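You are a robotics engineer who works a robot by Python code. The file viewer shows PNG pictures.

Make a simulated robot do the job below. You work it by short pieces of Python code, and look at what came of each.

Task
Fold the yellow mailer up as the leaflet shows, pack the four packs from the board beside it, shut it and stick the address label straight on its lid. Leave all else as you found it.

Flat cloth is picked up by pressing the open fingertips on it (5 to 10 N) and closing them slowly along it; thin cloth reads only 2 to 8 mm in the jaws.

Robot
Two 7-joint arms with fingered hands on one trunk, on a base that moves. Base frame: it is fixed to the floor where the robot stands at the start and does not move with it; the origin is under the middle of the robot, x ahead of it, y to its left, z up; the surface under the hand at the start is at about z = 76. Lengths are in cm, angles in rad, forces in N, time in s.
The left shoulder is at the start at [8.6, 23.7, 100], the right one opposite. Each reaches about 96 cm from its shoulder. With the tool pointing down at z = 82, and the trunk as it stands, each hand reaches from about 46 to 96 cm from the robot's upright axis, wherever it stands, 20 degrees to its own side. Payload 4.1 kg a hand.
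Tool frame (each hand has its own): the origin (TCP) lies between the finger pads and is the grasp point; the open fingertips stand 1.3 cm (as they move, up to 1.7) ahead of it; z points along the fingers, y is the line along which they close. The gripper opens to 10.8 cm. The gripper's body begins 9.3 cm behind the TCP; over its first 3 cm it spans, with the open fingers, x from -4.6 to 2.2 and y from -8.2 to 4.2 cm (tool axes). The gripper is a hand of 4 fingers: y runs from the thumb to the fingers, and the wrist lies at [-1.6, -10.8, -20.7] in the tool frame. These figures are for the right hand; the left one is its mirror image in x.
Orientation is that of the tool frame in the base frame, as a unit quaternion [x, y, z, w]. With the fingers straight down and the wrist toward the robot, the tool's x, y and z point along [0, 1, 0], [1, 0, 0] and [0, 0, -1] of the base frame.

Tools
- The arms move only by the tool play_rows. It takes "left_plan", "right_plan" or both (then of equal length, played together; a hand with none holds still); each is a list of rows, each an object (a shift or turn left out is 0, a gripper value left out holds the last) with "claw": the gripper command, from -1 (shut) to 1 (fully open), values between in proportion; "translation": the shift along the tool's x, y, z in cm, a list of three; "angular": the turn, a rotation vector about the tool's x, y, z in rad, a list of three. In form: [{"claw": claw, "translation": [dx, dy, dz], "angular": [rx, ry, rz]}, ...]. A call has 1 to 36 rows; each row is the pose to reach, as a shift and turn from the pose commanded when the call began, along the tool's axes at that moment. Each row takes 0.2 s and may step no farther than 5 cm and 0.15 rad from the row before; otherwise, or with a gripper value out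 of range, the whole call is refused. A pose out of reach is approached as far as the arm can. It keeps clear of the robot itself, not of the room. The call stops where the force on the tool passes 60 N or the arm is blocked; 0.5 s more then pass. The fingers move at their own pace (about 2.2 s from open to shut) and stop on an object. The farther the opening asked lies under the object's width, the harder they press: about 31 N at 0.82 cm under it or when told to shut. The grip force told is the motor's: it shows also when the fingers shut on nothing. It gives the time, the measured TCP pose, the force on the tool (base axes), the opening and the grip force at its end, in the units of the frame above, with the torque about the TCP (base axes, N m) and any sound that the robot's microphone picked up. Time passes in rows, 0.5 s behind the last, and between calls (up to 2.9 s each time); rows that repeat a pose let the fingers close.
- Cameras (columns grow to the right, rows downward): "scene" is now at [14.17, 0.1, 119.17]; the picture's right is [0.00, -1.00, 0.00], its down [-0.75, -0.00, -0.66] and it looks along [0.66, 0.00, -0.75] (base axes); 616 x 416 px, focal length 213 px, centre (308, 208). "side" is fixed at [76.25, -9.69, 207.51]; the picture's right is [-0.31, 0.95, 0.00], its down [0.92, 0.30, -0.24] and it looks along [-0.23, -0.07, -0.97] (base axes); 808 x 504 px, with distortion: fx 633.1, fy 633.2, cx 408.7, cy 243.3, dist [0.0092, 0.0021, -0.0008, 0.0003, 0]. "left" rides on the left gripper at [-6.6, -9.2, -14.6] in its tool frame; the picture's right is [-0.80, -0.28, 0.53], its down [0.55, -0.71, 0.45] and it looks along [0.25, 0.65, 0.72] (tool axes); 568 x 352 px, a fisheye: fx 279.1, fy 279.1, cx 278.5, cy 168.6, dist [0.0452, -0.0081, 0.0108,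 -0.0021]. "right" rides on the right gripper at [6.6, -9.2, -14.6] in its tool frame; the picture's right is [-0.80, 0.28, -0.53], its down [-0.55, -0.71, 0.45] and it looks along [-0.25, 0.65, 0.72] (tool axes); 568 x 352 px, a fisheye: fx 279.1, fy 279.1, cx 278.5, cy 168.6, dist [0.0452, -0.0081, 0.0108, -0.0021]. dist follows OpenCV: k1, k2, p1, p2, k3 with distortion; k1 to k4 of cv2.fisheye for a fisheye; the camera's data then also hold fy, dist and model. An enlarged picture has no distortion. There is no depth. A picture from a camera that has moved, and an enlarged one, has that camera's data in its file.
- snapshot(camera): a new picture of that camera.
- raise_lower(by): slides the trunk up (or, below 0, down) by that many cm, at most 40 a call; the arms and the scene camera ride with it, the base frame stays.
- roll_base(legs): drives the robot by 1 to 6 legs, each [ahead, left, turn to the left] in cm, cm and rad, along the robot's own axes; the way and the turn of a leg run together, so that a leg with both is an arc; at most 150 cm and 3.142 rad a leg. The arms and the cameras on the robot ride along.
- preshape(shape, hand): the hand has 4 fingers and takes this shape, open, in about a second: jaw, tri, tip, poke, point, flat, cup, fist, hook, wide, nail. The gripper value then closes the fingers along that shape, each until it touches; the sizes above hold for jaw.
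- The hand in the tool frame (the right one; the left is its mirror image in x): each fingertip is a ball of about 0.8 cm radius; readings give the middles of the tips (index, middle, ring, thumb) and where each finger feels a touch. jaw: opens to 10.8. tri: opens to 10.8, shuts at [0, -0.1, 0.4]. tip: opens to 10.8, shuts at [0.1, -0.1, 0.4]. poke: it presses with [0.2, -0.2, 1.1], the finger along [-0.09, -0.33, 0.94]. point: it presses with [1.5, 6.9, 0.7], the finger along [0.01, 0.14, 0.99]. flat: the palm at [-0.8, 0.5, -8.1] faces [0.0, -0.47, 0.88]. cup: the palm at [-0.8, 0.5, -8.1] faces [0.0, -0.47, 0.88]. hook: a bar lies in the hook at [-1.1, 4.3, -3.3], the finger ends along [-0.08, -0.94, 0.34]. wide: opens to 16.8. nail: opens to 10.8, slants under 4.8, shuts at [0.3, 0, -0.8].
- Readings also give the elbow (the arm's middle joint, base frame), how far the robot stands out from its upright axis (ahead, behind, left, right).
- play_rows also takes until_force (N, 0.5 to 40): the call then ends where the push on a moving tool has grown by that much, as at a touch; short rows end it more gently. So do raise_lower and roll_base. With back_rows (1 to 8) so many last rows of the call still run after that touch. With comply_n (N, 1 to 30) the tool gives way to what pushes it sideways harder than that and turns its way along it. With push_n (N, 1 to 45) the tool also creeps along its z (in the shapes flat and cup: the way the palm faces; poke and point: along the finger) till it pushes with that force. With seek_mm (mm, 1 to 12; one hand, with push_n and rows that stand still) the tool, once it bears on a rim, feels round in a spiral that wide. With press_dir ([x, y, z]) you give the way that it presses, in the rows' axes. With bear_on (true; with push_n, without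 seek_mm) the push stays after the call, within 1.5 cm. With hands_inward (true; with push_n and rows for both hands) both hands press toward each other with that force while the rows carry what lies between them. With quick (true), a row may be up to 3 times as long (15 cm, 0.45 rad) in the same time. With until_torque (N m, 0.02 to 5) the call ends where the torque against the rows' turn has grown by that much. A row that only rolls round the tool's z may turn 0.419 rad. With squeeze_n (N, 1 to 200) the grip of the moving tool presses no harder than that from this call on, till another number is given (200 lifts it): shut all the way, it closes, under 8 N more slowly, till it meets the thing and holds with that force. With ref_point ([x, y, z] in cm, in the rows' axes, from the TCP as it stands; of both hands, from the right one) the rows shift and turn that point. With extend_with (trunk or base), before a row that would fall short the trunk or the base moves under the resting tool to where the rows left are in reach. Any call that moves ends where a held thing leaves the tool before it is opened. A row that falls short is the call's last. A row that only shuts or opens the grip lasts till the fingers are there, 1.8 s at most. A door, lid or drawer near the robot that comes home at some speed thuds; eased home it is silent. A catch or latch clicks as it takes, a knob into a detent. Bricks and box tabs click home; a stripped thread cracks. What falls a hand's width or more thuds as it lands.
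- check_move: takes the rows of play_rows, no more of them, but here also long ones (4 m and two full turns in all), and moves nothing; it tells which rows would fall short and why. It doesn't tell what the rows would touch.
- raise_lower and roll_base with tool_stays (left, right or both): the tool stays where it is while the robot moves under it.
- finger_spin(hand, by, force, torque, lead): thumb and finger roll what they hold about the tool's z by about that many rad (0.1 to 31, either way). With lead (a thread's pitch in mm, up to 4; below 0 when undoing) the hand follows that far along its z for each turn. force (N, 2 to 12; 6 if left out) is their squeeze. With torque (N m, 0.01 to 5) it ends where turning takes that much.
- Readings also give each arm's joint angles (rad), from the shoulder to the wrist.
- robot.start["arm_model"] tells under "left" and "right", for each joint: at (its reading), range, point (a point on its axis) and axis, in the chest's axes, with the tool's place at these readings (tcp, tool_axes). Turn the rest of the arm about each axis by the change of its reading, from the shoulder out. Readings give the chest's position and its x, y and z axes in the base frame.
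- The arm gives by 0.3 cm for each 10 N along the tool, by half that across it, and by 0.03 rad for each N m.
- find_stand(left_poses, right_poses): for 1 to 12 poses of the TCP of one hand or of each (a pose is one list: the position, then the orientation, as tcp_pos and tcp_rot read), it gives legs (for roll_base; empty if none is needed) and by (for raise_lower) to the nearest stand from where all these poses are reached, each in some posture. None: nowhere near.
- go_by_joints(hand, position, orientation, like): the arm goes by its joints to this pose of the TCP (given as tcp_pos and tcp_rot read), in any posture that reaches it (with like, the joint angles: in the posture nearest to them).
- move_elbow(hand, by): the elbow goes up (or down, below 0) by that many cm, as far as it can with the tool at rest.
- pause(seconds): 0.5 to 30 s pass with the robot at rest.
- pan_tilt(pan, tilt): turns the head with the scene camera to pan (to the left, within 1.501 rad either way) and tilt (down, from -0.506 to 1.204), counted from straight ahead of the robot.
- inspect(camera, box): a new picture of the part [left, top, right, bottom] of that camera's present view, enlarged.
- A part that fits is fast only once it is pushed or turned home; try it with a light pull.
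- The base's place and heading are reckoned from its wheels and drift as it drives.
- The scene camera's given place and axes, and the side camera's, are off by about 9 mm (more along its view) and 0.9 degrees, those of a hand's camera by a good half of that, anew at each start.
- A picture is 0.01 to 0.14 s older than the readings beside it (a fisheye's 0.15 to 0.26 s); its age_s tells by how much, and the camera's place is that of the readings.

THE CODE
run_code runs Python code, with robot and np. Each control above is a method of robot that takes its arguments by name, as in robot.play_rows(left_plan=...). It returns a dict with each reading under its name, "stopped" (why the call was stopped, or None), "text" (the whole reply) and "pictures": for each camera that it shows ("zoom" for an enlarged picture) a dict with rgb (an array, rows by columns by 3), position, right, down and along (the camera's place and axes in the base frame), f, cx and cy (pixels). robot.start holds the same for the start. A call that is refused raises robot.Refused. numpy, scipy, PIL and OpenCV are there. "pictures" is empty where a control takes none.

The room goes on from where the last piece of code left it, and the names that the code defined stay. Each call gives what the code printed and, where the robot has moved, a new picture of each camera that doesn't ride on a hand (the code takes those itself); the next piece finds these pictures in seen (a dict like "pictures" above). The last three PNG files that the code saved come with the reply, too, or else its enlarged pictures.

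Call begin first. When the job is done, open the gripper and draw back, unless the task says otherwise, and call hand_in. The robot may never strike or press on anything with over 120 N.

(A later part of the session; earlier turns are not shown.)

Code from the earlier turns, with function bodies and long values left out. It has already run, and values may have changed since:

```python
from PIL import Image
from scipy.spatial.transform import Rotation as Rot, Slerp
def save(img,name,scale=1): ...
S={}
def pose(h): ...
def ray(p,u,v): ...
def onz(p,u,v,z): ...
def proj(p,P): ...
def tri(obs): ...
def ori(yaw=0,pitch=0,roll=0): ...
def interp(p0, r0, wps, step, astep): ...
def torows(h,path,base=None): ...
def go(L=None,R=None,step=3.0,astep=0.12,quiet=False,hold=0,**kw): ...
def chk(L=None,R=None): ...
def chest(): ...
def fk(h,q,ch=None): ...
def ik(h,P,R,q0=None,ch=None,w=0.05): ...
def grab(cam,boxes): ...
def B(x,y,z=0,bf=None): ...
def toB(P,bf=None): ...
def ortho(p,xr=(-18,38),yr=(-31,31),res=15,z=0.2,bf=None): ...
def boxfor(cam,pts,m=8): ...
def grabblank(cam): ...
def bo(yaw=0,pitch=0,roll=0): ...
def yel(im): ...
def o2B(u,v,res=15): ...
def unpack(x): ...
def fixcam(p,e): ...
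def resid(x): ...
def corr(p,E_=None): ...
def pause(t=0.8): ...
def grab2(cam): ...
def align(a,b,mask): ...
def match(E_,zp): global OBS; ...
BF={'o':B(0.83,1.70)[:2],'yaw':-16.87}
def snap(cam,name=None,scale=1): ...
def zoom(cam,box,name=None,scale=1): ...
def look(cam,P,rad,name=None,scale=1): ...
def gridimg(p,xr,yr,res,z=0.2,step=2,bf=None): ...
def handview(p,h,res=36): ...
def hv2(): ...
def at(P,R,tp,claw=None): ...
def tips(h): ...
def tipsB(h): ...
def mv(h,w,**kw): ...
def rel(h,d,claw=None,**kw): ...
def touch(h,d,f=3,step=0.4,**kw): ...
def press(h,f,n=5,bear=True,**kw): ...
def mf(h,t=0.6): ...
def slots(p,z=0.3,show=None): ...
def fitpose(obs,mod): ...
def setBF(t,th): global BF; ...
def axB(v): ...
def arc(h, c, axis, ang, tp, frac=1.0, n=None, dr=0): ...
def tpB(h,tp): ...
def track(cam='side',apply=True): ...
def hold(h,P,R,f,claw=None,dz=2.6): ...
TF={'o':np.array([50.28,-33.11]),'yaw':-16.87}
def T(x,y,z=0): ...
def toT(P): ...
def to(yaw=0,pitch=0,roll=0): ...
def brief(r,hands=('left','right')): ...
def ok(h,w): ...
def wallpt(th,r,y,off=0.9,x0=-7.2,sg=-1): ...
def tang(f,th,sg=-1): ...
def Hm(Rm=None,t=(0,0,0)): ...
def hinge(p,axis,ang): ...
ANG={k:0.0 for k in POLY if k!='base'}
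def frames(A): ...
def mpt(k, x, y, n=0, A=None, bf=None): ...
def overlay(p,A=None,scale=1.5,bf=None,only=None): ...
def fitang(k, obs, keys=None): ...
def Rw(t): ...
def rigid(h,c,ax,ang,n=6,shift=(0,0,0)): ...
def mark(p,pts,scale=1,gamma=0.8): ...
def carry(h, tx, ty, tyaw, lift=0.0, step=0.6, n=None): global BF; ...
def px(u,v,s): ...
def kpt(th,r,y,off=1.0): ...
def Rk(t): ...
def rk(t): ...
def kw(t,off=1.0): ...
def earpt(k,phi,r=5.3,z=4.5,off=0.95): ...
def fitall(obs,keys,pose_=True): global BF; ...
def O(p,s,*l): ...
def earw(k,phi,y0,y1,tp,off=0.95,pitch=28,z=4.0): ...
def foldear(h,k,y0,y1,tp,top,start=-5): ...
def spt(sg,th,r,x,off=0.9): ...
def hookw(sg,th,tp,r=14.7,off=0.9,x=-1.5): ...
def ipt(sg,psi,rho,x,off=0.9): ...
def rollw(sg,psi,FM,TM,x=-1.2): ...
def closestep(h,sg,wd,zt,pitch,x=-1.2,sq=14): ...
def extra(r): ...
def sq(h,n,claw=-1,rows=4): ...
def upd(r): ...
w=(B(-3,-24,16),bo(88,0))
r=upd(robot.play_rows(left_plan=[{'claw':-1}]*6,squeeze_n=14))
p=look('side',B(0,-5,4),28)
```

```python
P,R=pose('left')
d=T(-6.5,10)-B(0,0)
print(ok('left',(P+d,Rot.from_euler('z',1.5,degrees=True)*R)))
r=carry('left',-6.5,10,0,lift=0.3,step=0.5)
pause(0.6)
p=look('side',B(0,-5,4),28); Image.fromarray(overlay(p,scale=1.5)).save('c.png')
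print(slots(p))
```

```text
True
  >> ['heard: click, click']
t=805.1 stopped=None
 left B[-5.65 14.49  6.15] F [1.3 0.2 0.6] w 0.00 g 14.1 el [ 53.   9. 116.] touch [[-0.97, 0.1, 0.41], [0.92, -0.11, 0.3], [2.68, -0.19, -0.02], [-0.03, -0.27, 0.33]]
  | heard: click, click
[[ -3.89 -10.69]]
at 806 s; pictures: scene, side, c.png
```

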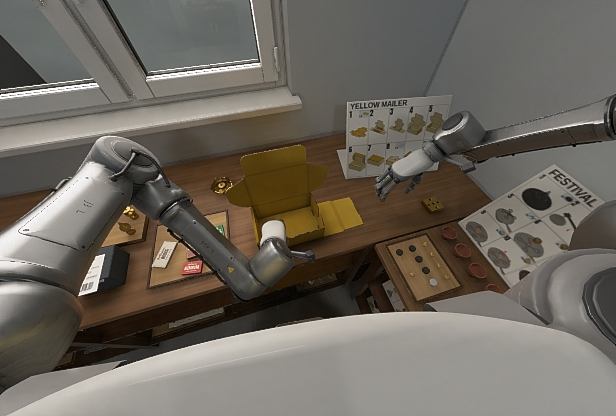

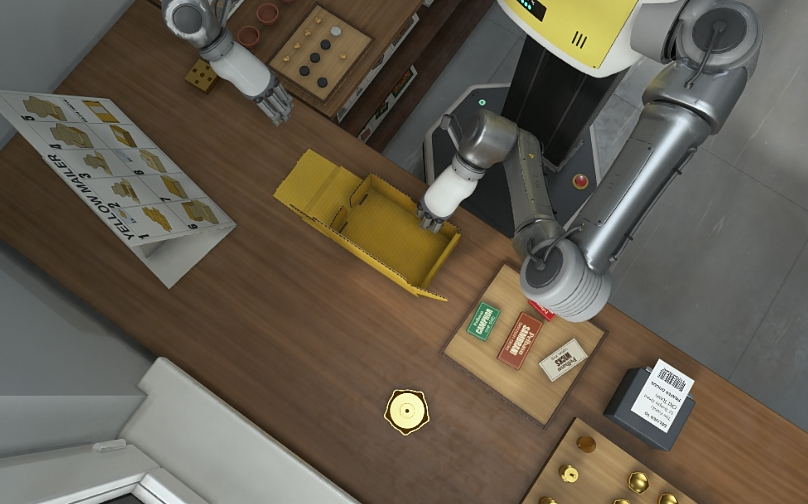

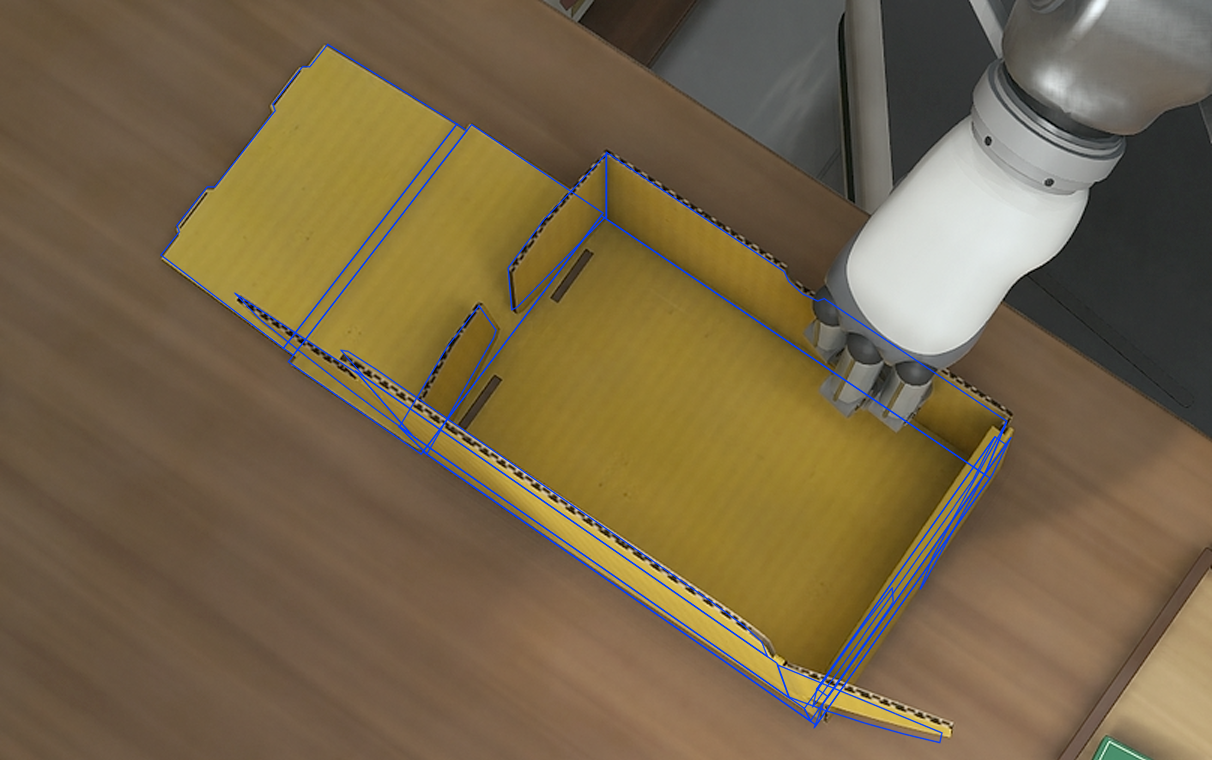

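```python
setBF((-0.1,0.05),0.3)
p=look('right',B(0,10,4),10,'a.png',1.2)
p=look('side',B(0,10,4),10,'c.png',1.2)
p=look('left',B(-5,10,4),8,'b.png',1.2)
```

```text
at 806 s; pictures: a.png, c.png, b.png
```

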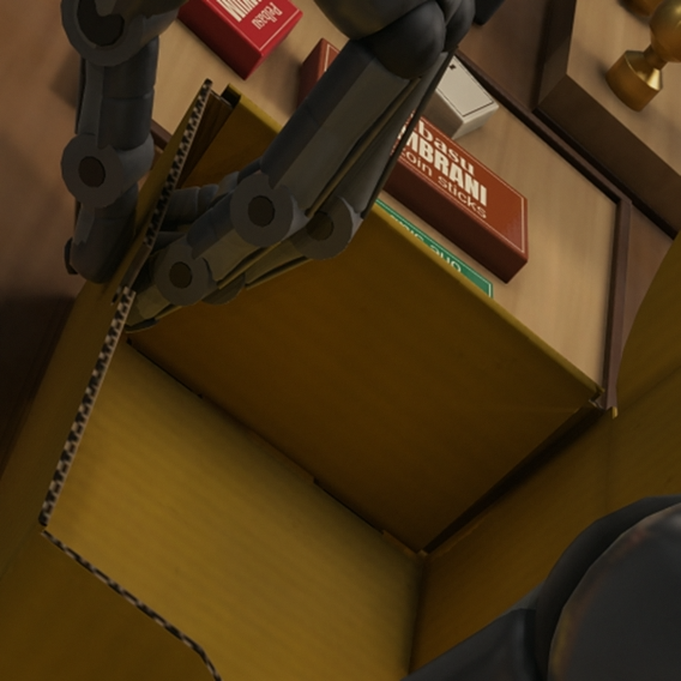

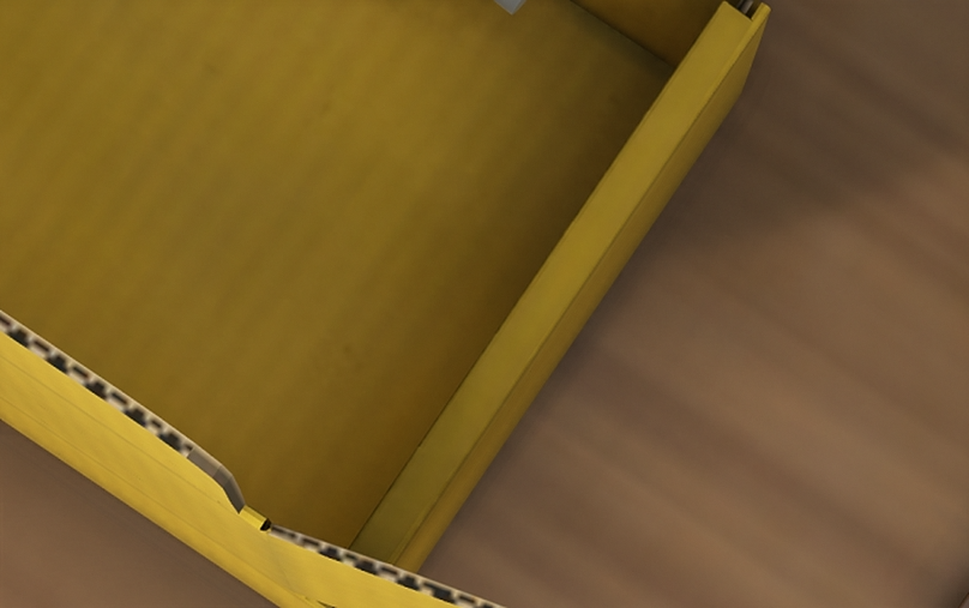

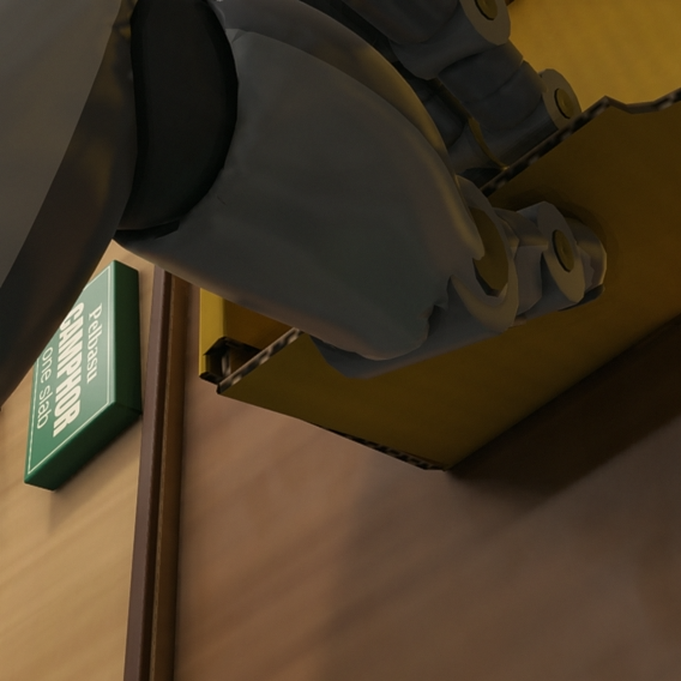

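```python
r=upd(robot.preshape(shape='nail',hand='right'))
W=[(B(-1.5,-32,12),bo(90,15),-0.1),at(B(-1.5,-31,4),bo(90,33),np.array([0.25,-3.2,-0.8]),-0.1)]
print(ok('right',W))
mv('right',W,step=1.0,astep=0.05)
pause(0.6)
print(S['right_fingertips'],tipsB('right'))
c=B(0,11.5,0); ax=B(-1,0,0)-B(0,0,0)
PL0=pose('left')
mv('left',rigid('left',c,ax,5,8),step=0.3,astep=0.015)
pause(0.6)
p=look('right',B(0,-27,3),12,'a.png',1.2)
p2=look('scene',B(0,-15,4),20); Image.fromarray(overlay(p2,scale=1.5)).save('b.png')
```

```text
True
t=810.3 stopped=None
 right B[ -1.38 -28.14   5.09] F [-0.4  0.9 -0.1] w 4.89 g 0.1 el [  9. -60. 116.]
[[0.01, 3.23, -0.81], [-0.98, -0.39, -5.07], [-2.69, -0.79, -5.88], [-0.2, -3.32, -0.84]] [[ -1.38 -25.84   7.49]
 [ -0.38 -31.19   9.11]
 [  1.33 -31.96   9.58]
 [ -1.15 -31.36   3.97]]
t=813.0 stopped=None
 left B[-7.61  4.57  6.68] F [-0.2 -1.  -0.9] w 0.00 g 14.2 el [ 54.  12. 115.] touch [[-1.02, 0.06, 0.41], [0.88, -0.1, 0.34], [2.7, -0.19, -0.1], [-0.01, -0.29, 0.23]]
at 814 s; pictures: scene, side, a.png, b.png
```

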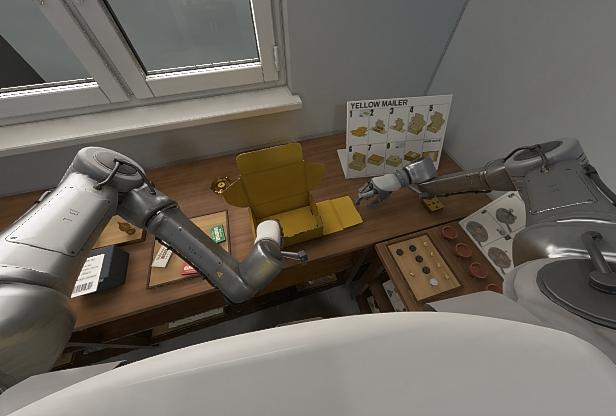

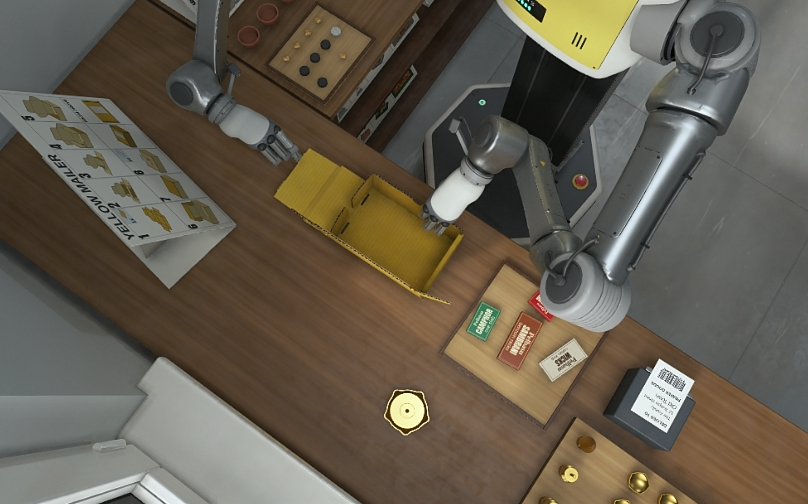

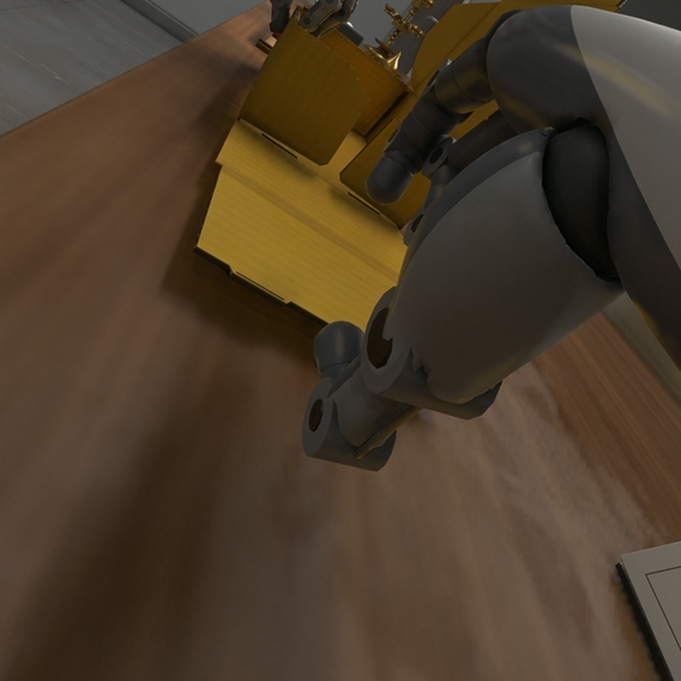

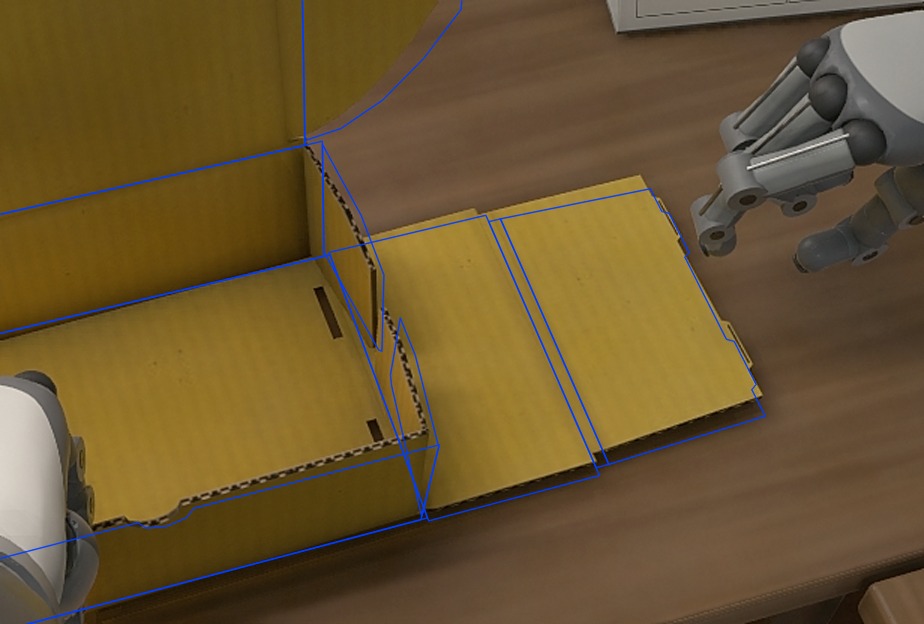

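```python
ps=look('side',B(0,-22,2),14); Image.fromarray(overlay(ps,scale=1.5,only=['iR','sR'])).save('c.png')
pr=p
```

```text
at 814 s; pictures: c.png
```

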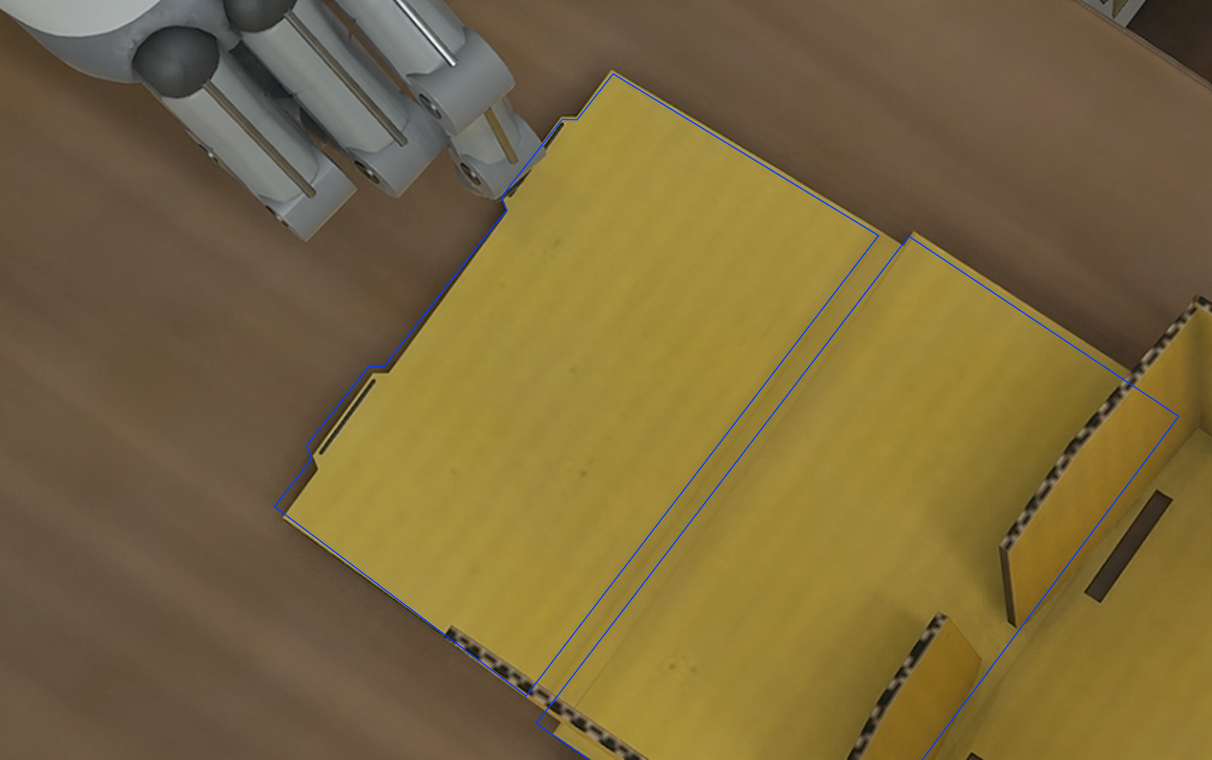

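```python
X,e=tri([(ps,*px(612,70,1.5)),(p2,*px(762,394,1.5)),(pr,*px(196,246,1.2))]); print(toB(X),e)
X,e=tri([(ps,*px(283,517,1.5)),(p2,*px(642,177,1.5))]); print(toB(X),e)
```

```text
[ -6.24 -27.03   1.85] [0.08646905229545243, 0.1258399183354301, 0.1642489995164678]
[  6.82 -26.94   1.03] [0.07126625478353704, 0.07126625478352]
at 814 s; pictures: none, as the robot has not moved
```

```python
mv('left',rigid('left',c,ax,3.5,6),step=0.3,astep=0.015)
pause(0.6)
pr=look('right',B(0,-27,3),12,'a.png',1.2)
p2=look('scene',B(0,-20,4),16,'b.png',1.5)
ps=look('side',B(0,-22,2),14,'c.png',1.5)
```

```text
t=815.3 stopped=None
 left B[-7.65  5.03  7.12] F [-0.4  0.7 -0.3] w 0.00 g 13.7 el [ 54.  15. 114.] touch [[-0.99, 0.18, 0.45], [0.99, -0.13, 0.3], [2.69, -0.21, -0.07], [-0.12, -0.35, 0.3]]
at 816 s; pictures: scene, side, a.png, b.png, c.png
```

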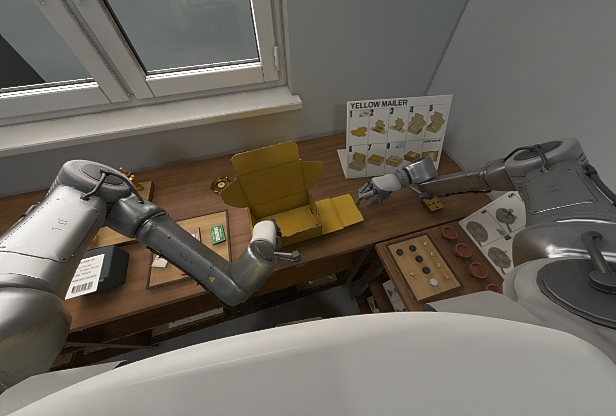

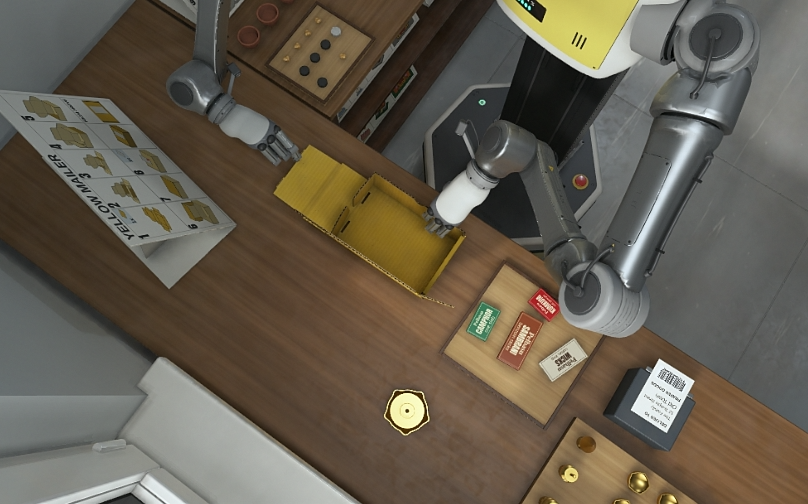

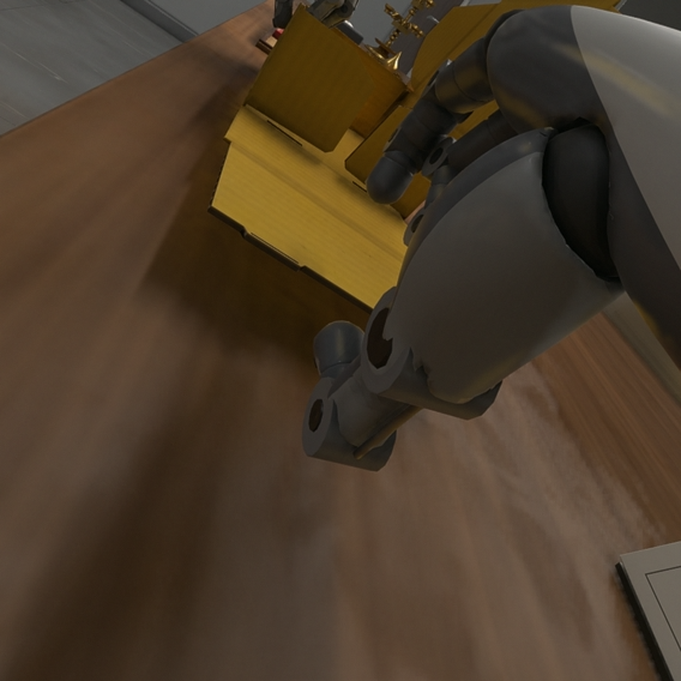

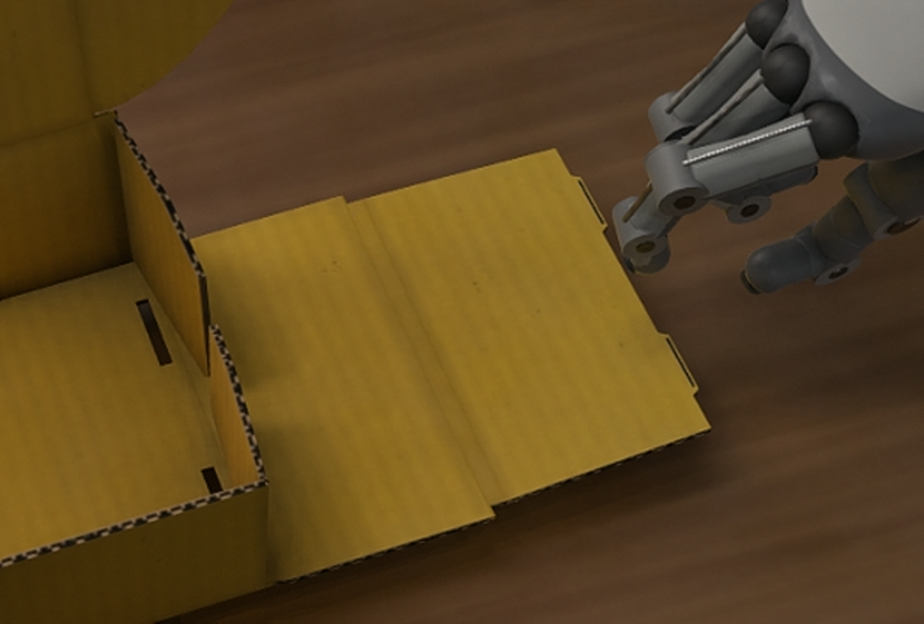

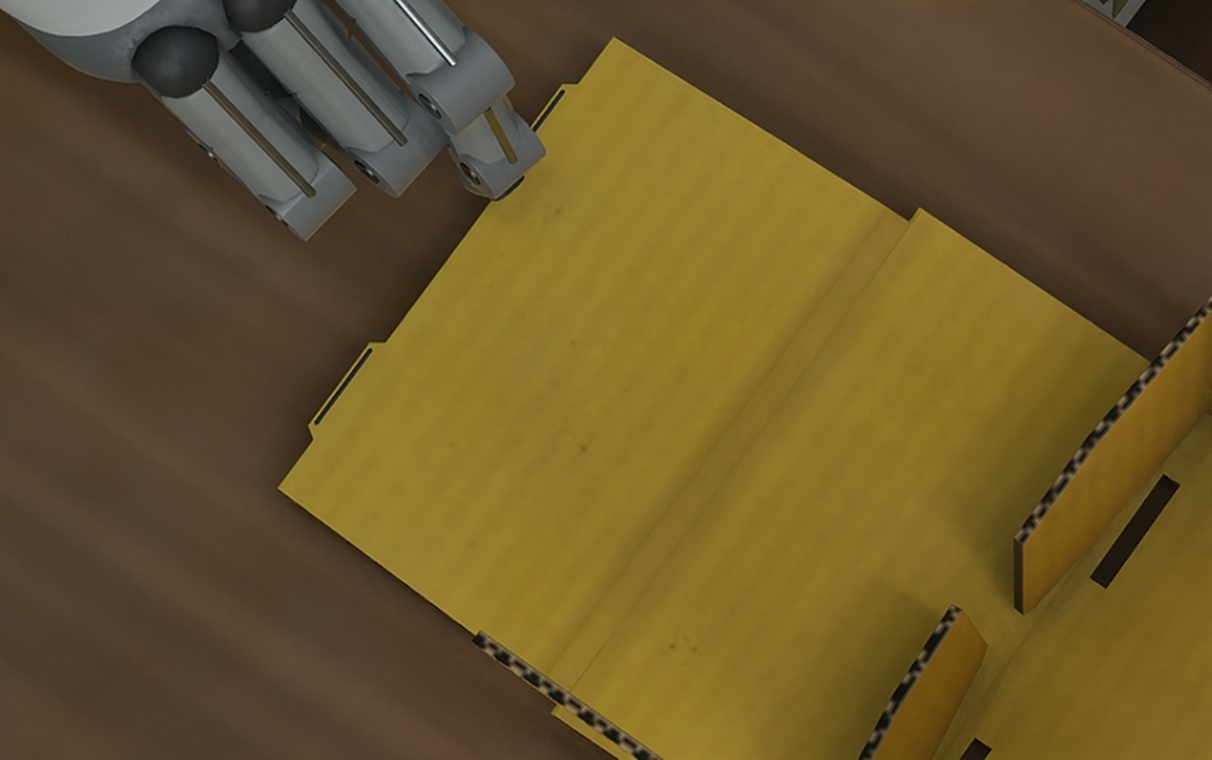

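```python
X1,e=tri([(ps,*px(614,37,1.5)),(p2,*px(710,428,1.5)),(pr,*px(209,206,1.2))]); print(toB(X1),e)
X2,e=tri([(ps,*px(279,488,1.5)),(p2,*px(555,149,1.5))]); print(toB(X2),e)
a,b=toB(X1),toB(X2); e=a+(b-a)*((-1.5-a[0])/(b[0]-a[0])); print(e)
TH=np.array([-0.2,-3.3,-0.83])
zt=max(1.5,e[2]-1.55)
if e[2]>2.9:
    mv('right',[at(B(-1.5,e[1]-2.5,zt),bo(90,33),TH)],step=0.5,until_force=3)
    mv('right',[at(B(-1.5,e[1]+1.2,zt),bo(90,33),TH)],step=0.4,until_force=3)
    print(tipsB('right'))
    pause(0.6); pr=look('right',B(0,-27,3),12,'a.png',1.2); p2=look('scene',B(0,-24,4),12,'b.png',1.5)
```

```text
[ -6.55 -26.87   3.51] [0.05672164747909947, 0.04547800180312632, 0.028449165155468147]
[  6.59 -26.72   2.94] [0.03917463504357903, 0.03917463504356787]
[ -1.5  -26.81   3.29]
t=818.5 stopped=None
 right B[ -1.64 -25.88   3.03] F [0.4 0.7 0.3] w 4.89 g 0.0 el [ 10. -60. 115.]
  >> ["stopped in row 9 (right hand): the force on the tool changed by as much as was asked; the commanded pose now lies on the row's line, as far along as the tool got"]
t=820.8 stopped=stopped in row 9 (right hand): the force on the tool changed by as much as was asked; the commanded pose now l
 right B[ -1.66 -23.54   2.72] F [-0.7 -0.8 -1.4] w 4.90 g 0.0 el [ 10. -60. 115.]
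[[ -1.67 -21.27   5.15]
 [ -0.68 -26.62   6.77]
 [  1.03 -27.4    7.23]
 [ -1.6  -26.71   1.79]]
at 821 s; pictures: scene, side, a.png, b.png
```

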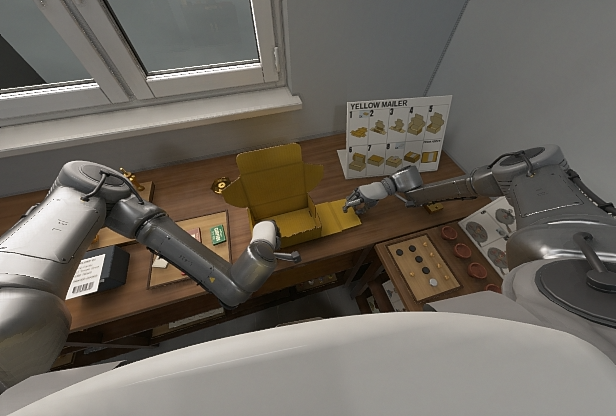

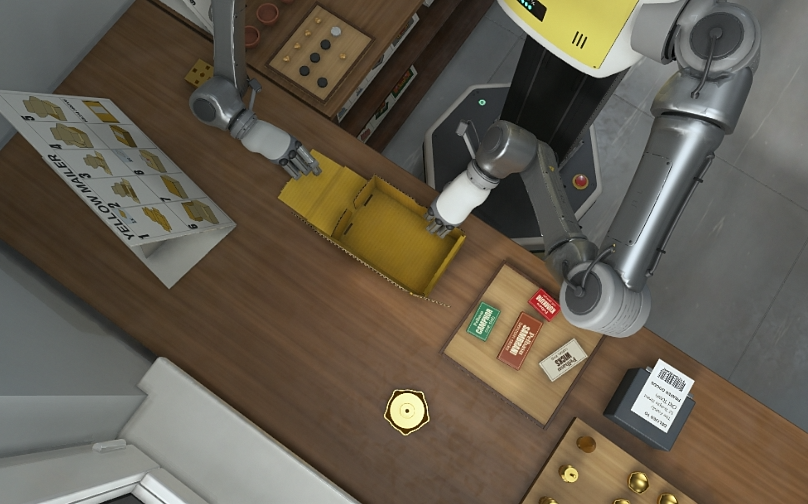

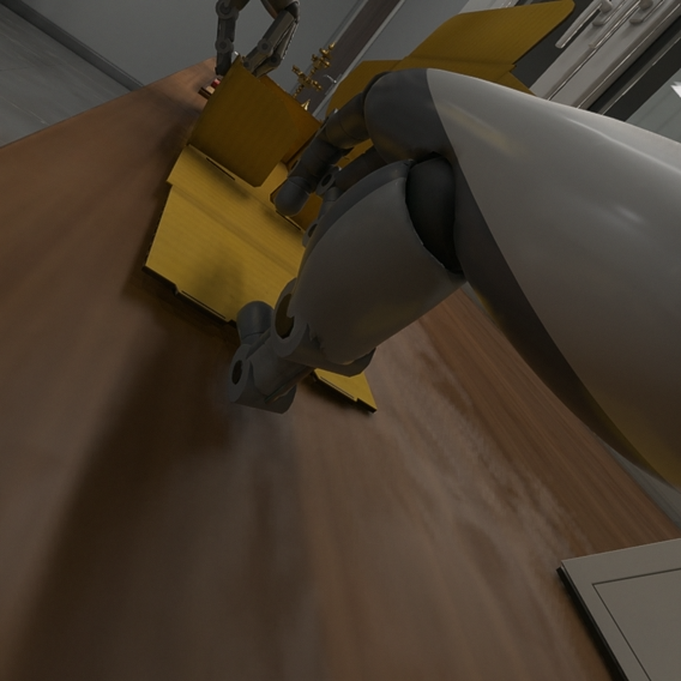

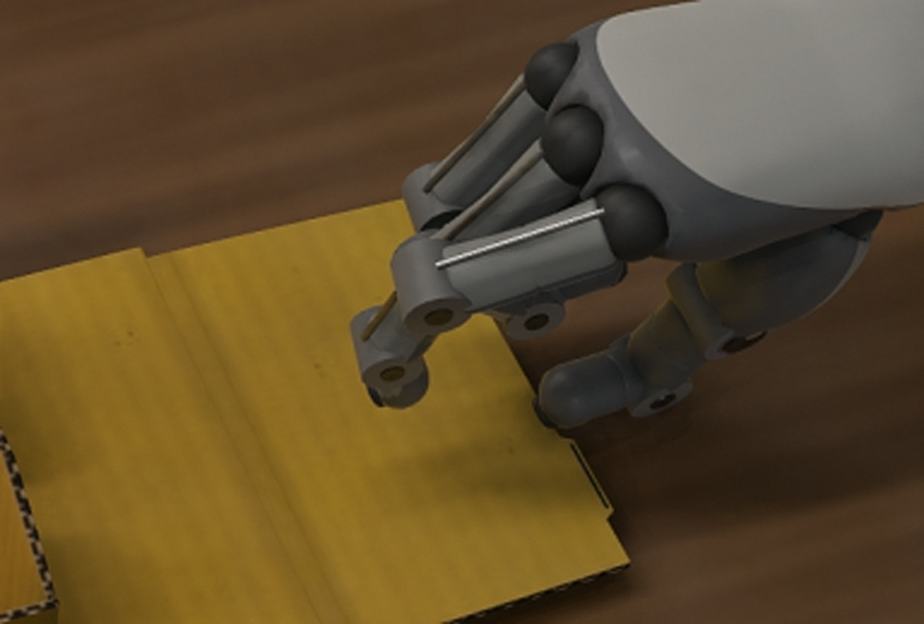

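```python
rel('right',(0,-3,0),step=0.5)
r=upd(robot.play_rows(left_plan=[{'claw':-1}]*3,squeeze_n=24)); brief(r,('left',))
pause(0.6)
pr=look('right',B(0,-27,3),12,'a.png',1.2)
p2=look('scene',B(0,-5,6),28); Image.fromarray(overlay(p2,scale=1.5)).save('b.png')
ps=look('side',B(0,-5,4),28); Image.fromarray(overlay(ps,scale=1.5)).save('c.png')
```

```text
t=823.1 stopped=None
 right B[ -1.65 -26.46   2.73] F [-0.3  0.   0.4] w 4.80 g 0.1 el [ 10. -60. 114.]
t=824.2 stopped=None
 left B[-7.7   5.18  7.13] F [-0.4  0.2 -0.5] w 0.00 g 23.7 el [ 53.  15. 114.] touch [[-0.91, 0.12, 0.45], [0.91, -0.01, 0.37], [2.78, -0.02, -0.06], [-0.07, -0.14, 0.29]]
at 825 s; pictures: scene, side, a.png, b.png, c.png
```

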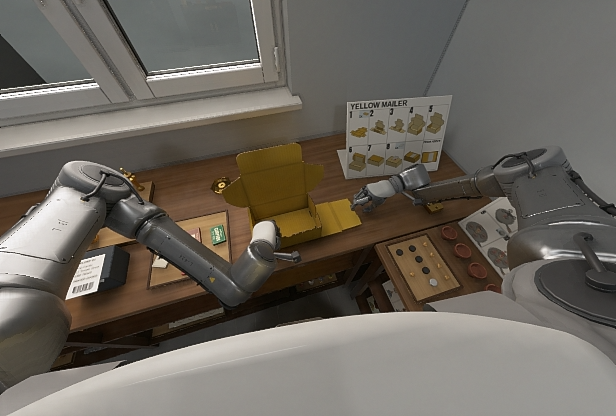

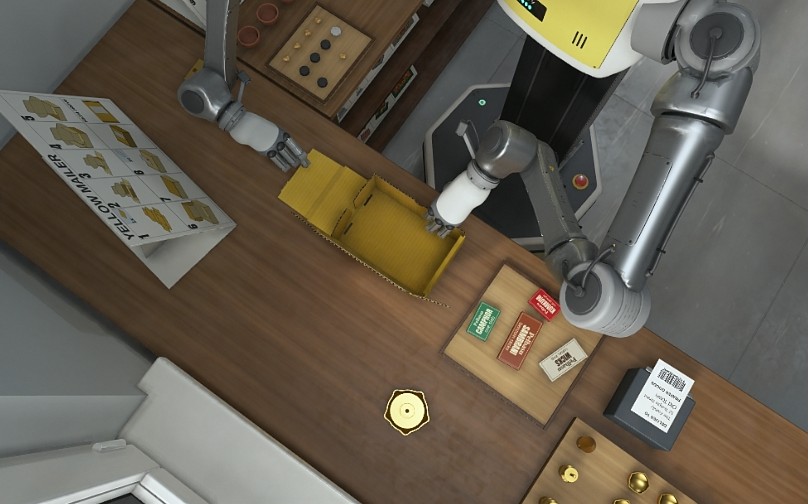

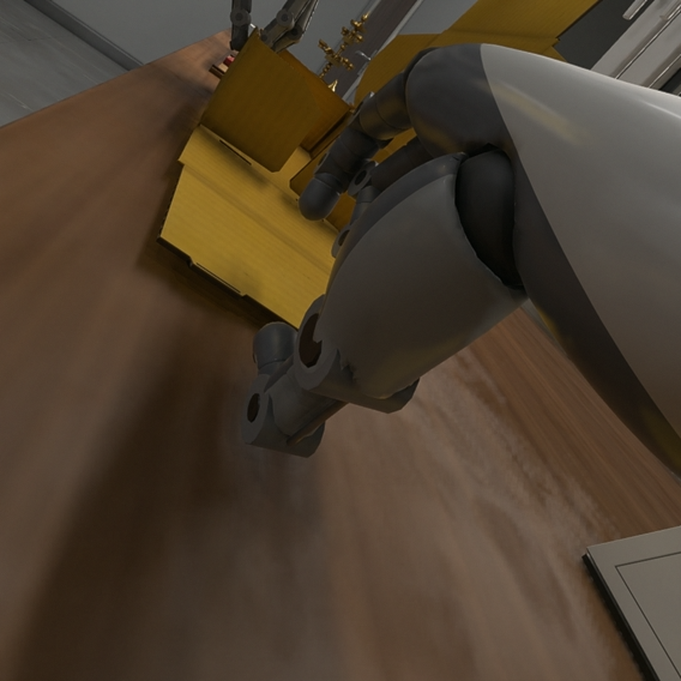

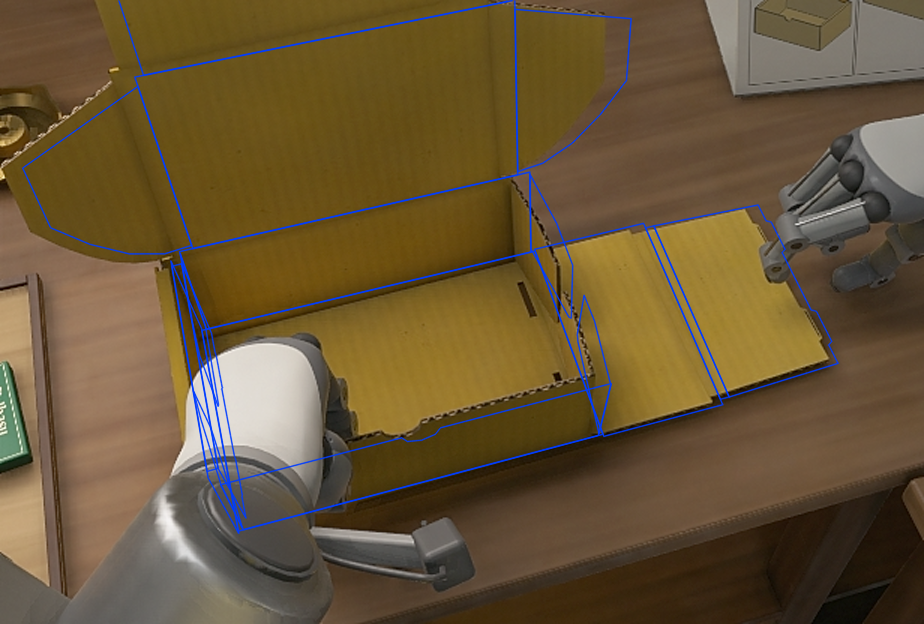

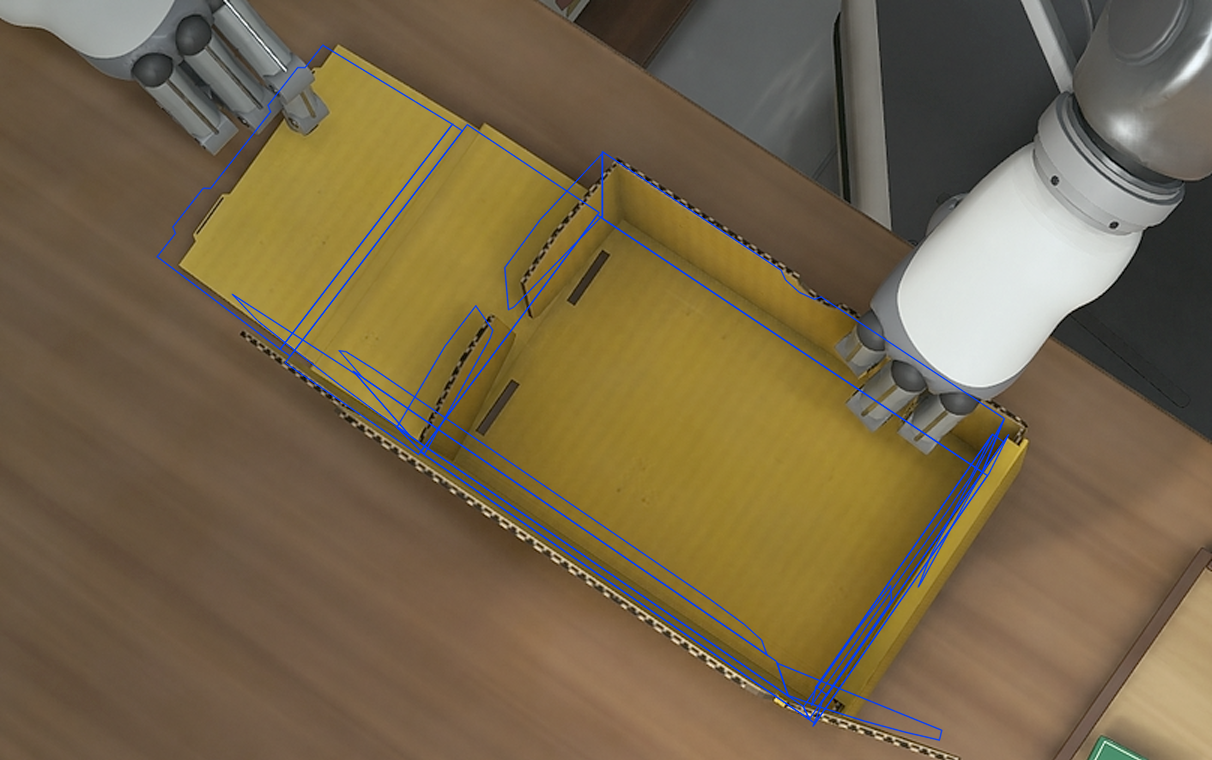

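```python
mv('right',[at(B(-2.5,-28.6,1.5),bo(90,33),TH)],step=0.4,until_force=3,quiet=True)
c=B(0,12,0)
mv('left',rigid('left',c,ax,7,6),step=0.4,astep=0.03,squeeze_n=30)
pr0=look('right',B(0,-27,3),12,'c.png',1.2)
mv('right',[at(B(-2.5,-25.0,1.5),bo(90,33),TH)],step=0.5,until_force=3)
print(tipsB('right'))
pause(0.6); pr=look('right',B(0,-27,3),12,'a.png',1.2); p2=look('scene',B(0,-24,4),12,'b.png',1.5)
```

```text
t=827.8 stopped=None
 left B[-7.64  6.06  7.83] F [ 0.2 -0.4  0. ] w 0.00 g 29.5 el [ 53.  20. 112.] touch [[-0.99, 0.14, 0.4], [0.78, 0.01, 0.22], [2.74, -0.1, -0.08], [-0.08, -0.23, 0.31]]
t=829.9 stopped=None
 right B[ -2.59 -22.03   2.69] F [ 0.7 -0.2  0.3] w 4.80 g 0.1 el [ 10. -60. 114.]
[[ -2.59 -19.76   5.13]
 [ -1.65 -25.12   6.73]
 [  0.06 -25.91   7.2 ]
 [ -2.43 -25.17   1.68]]
at 830 s; pictures: scene, side, c.png, a.png, b.png
```

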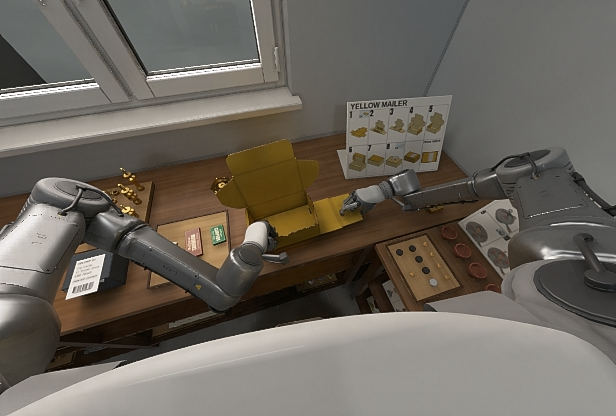

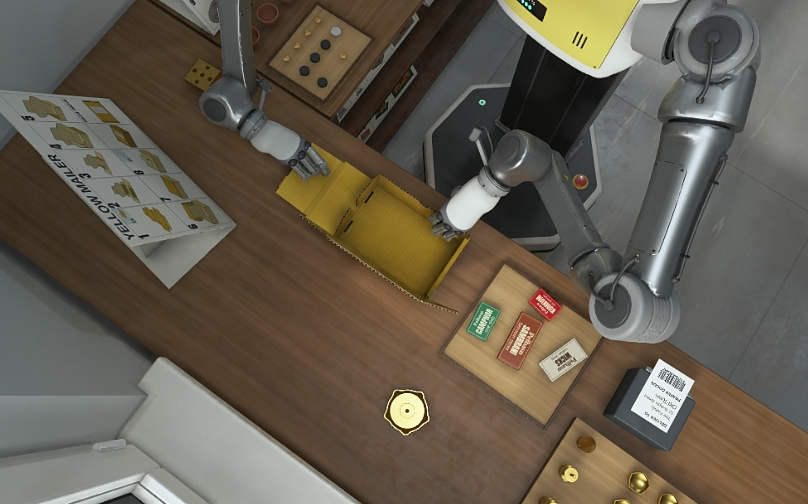

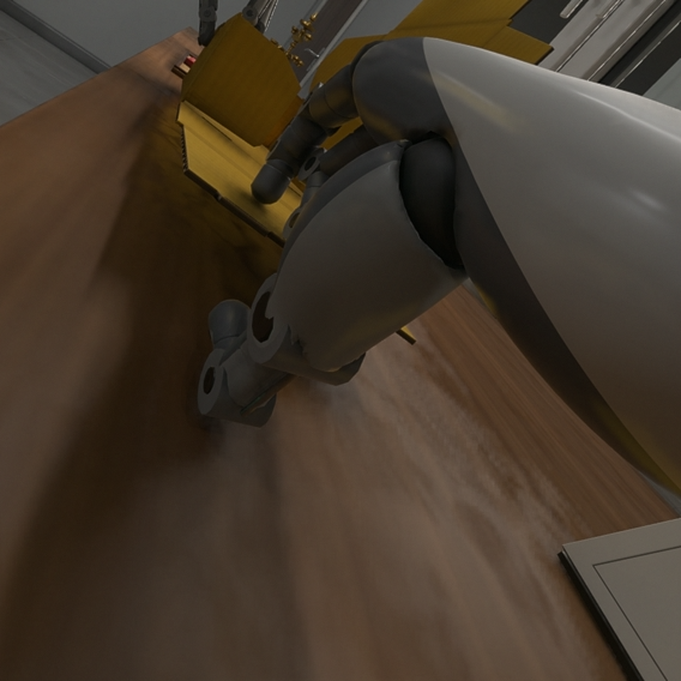

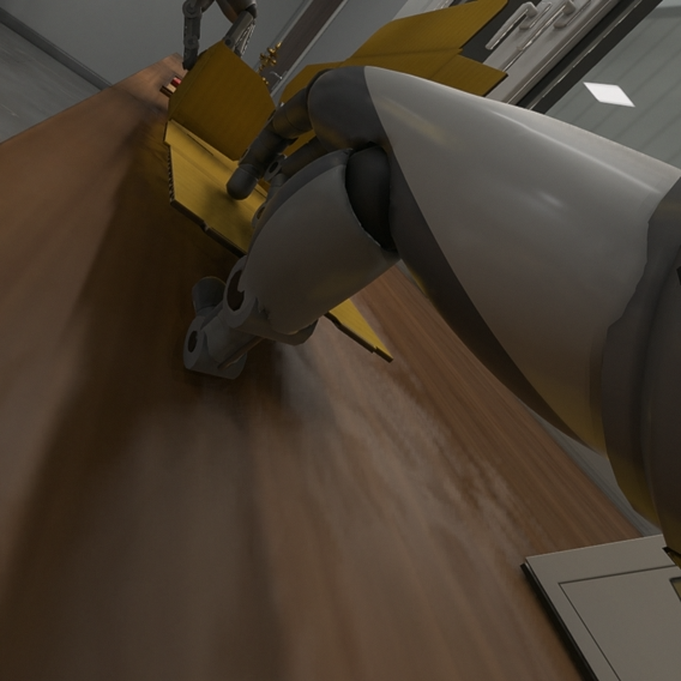

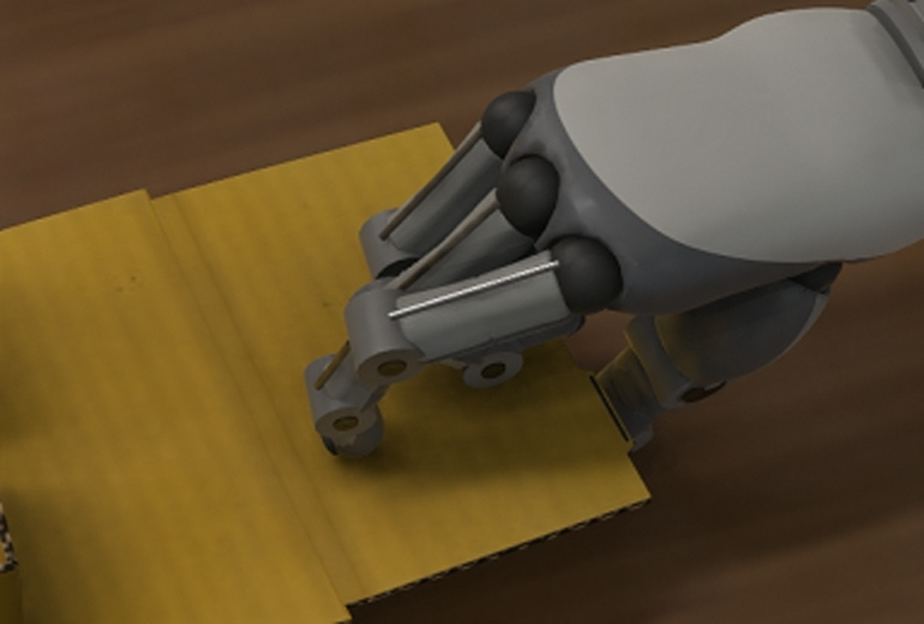

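```python
mv('left',rigid('left',c,ax,-7,6),step=0.4,astep=0.03)
mv('right',[at(B(-2.5,-24.6,1.6),bo(90,33),TH)],step=0.3,quiet=True)
mv('left',[(PL0[0]+[0,0,0.1],PL0[1],-1)],step=0.2,astep=0.02,squeeze_n=8)
pause(0.6)
print(mf('left'),mf('right'))
p2=look('scene',B(0,-5,6),28); Image.fromarray(overlay(p2,scale=1.5)).save('b.png')
ps=look('side',B(0,-5,4),28); Image.fromarray(overlay(ps,scale=1.5)).save('c.png')
```

```text
t=832.3 stopped=None
 left B[-7.55  5.08  7.21] F [ 0.1 -0.6  0. ] w 0.00 g 30.2 el [ 53.  17. 112.] touch [[-0.89, 0.02, 0.43], [0.73, 0.0, 0.35], [2.7, -0.18, 0.01], [-0.14, -0.19, 0.25]]
t=835.5 stopped=None
 left B[-7.67  4.1   6.22] F [1.5 7.1 2.4] w 0.00 g 8.3 el [ 52.  13. 112.] touch [[-0.95, -0.03, 0.42], [0.91, -0.04, 0.44], None, [0.02, -0.48, 0.47]]
[-0.97  7.44  2.3 ] [ 1.32 -5.55  0.69]
at 837 s; pictures: scene, side, b.png, c.png
```

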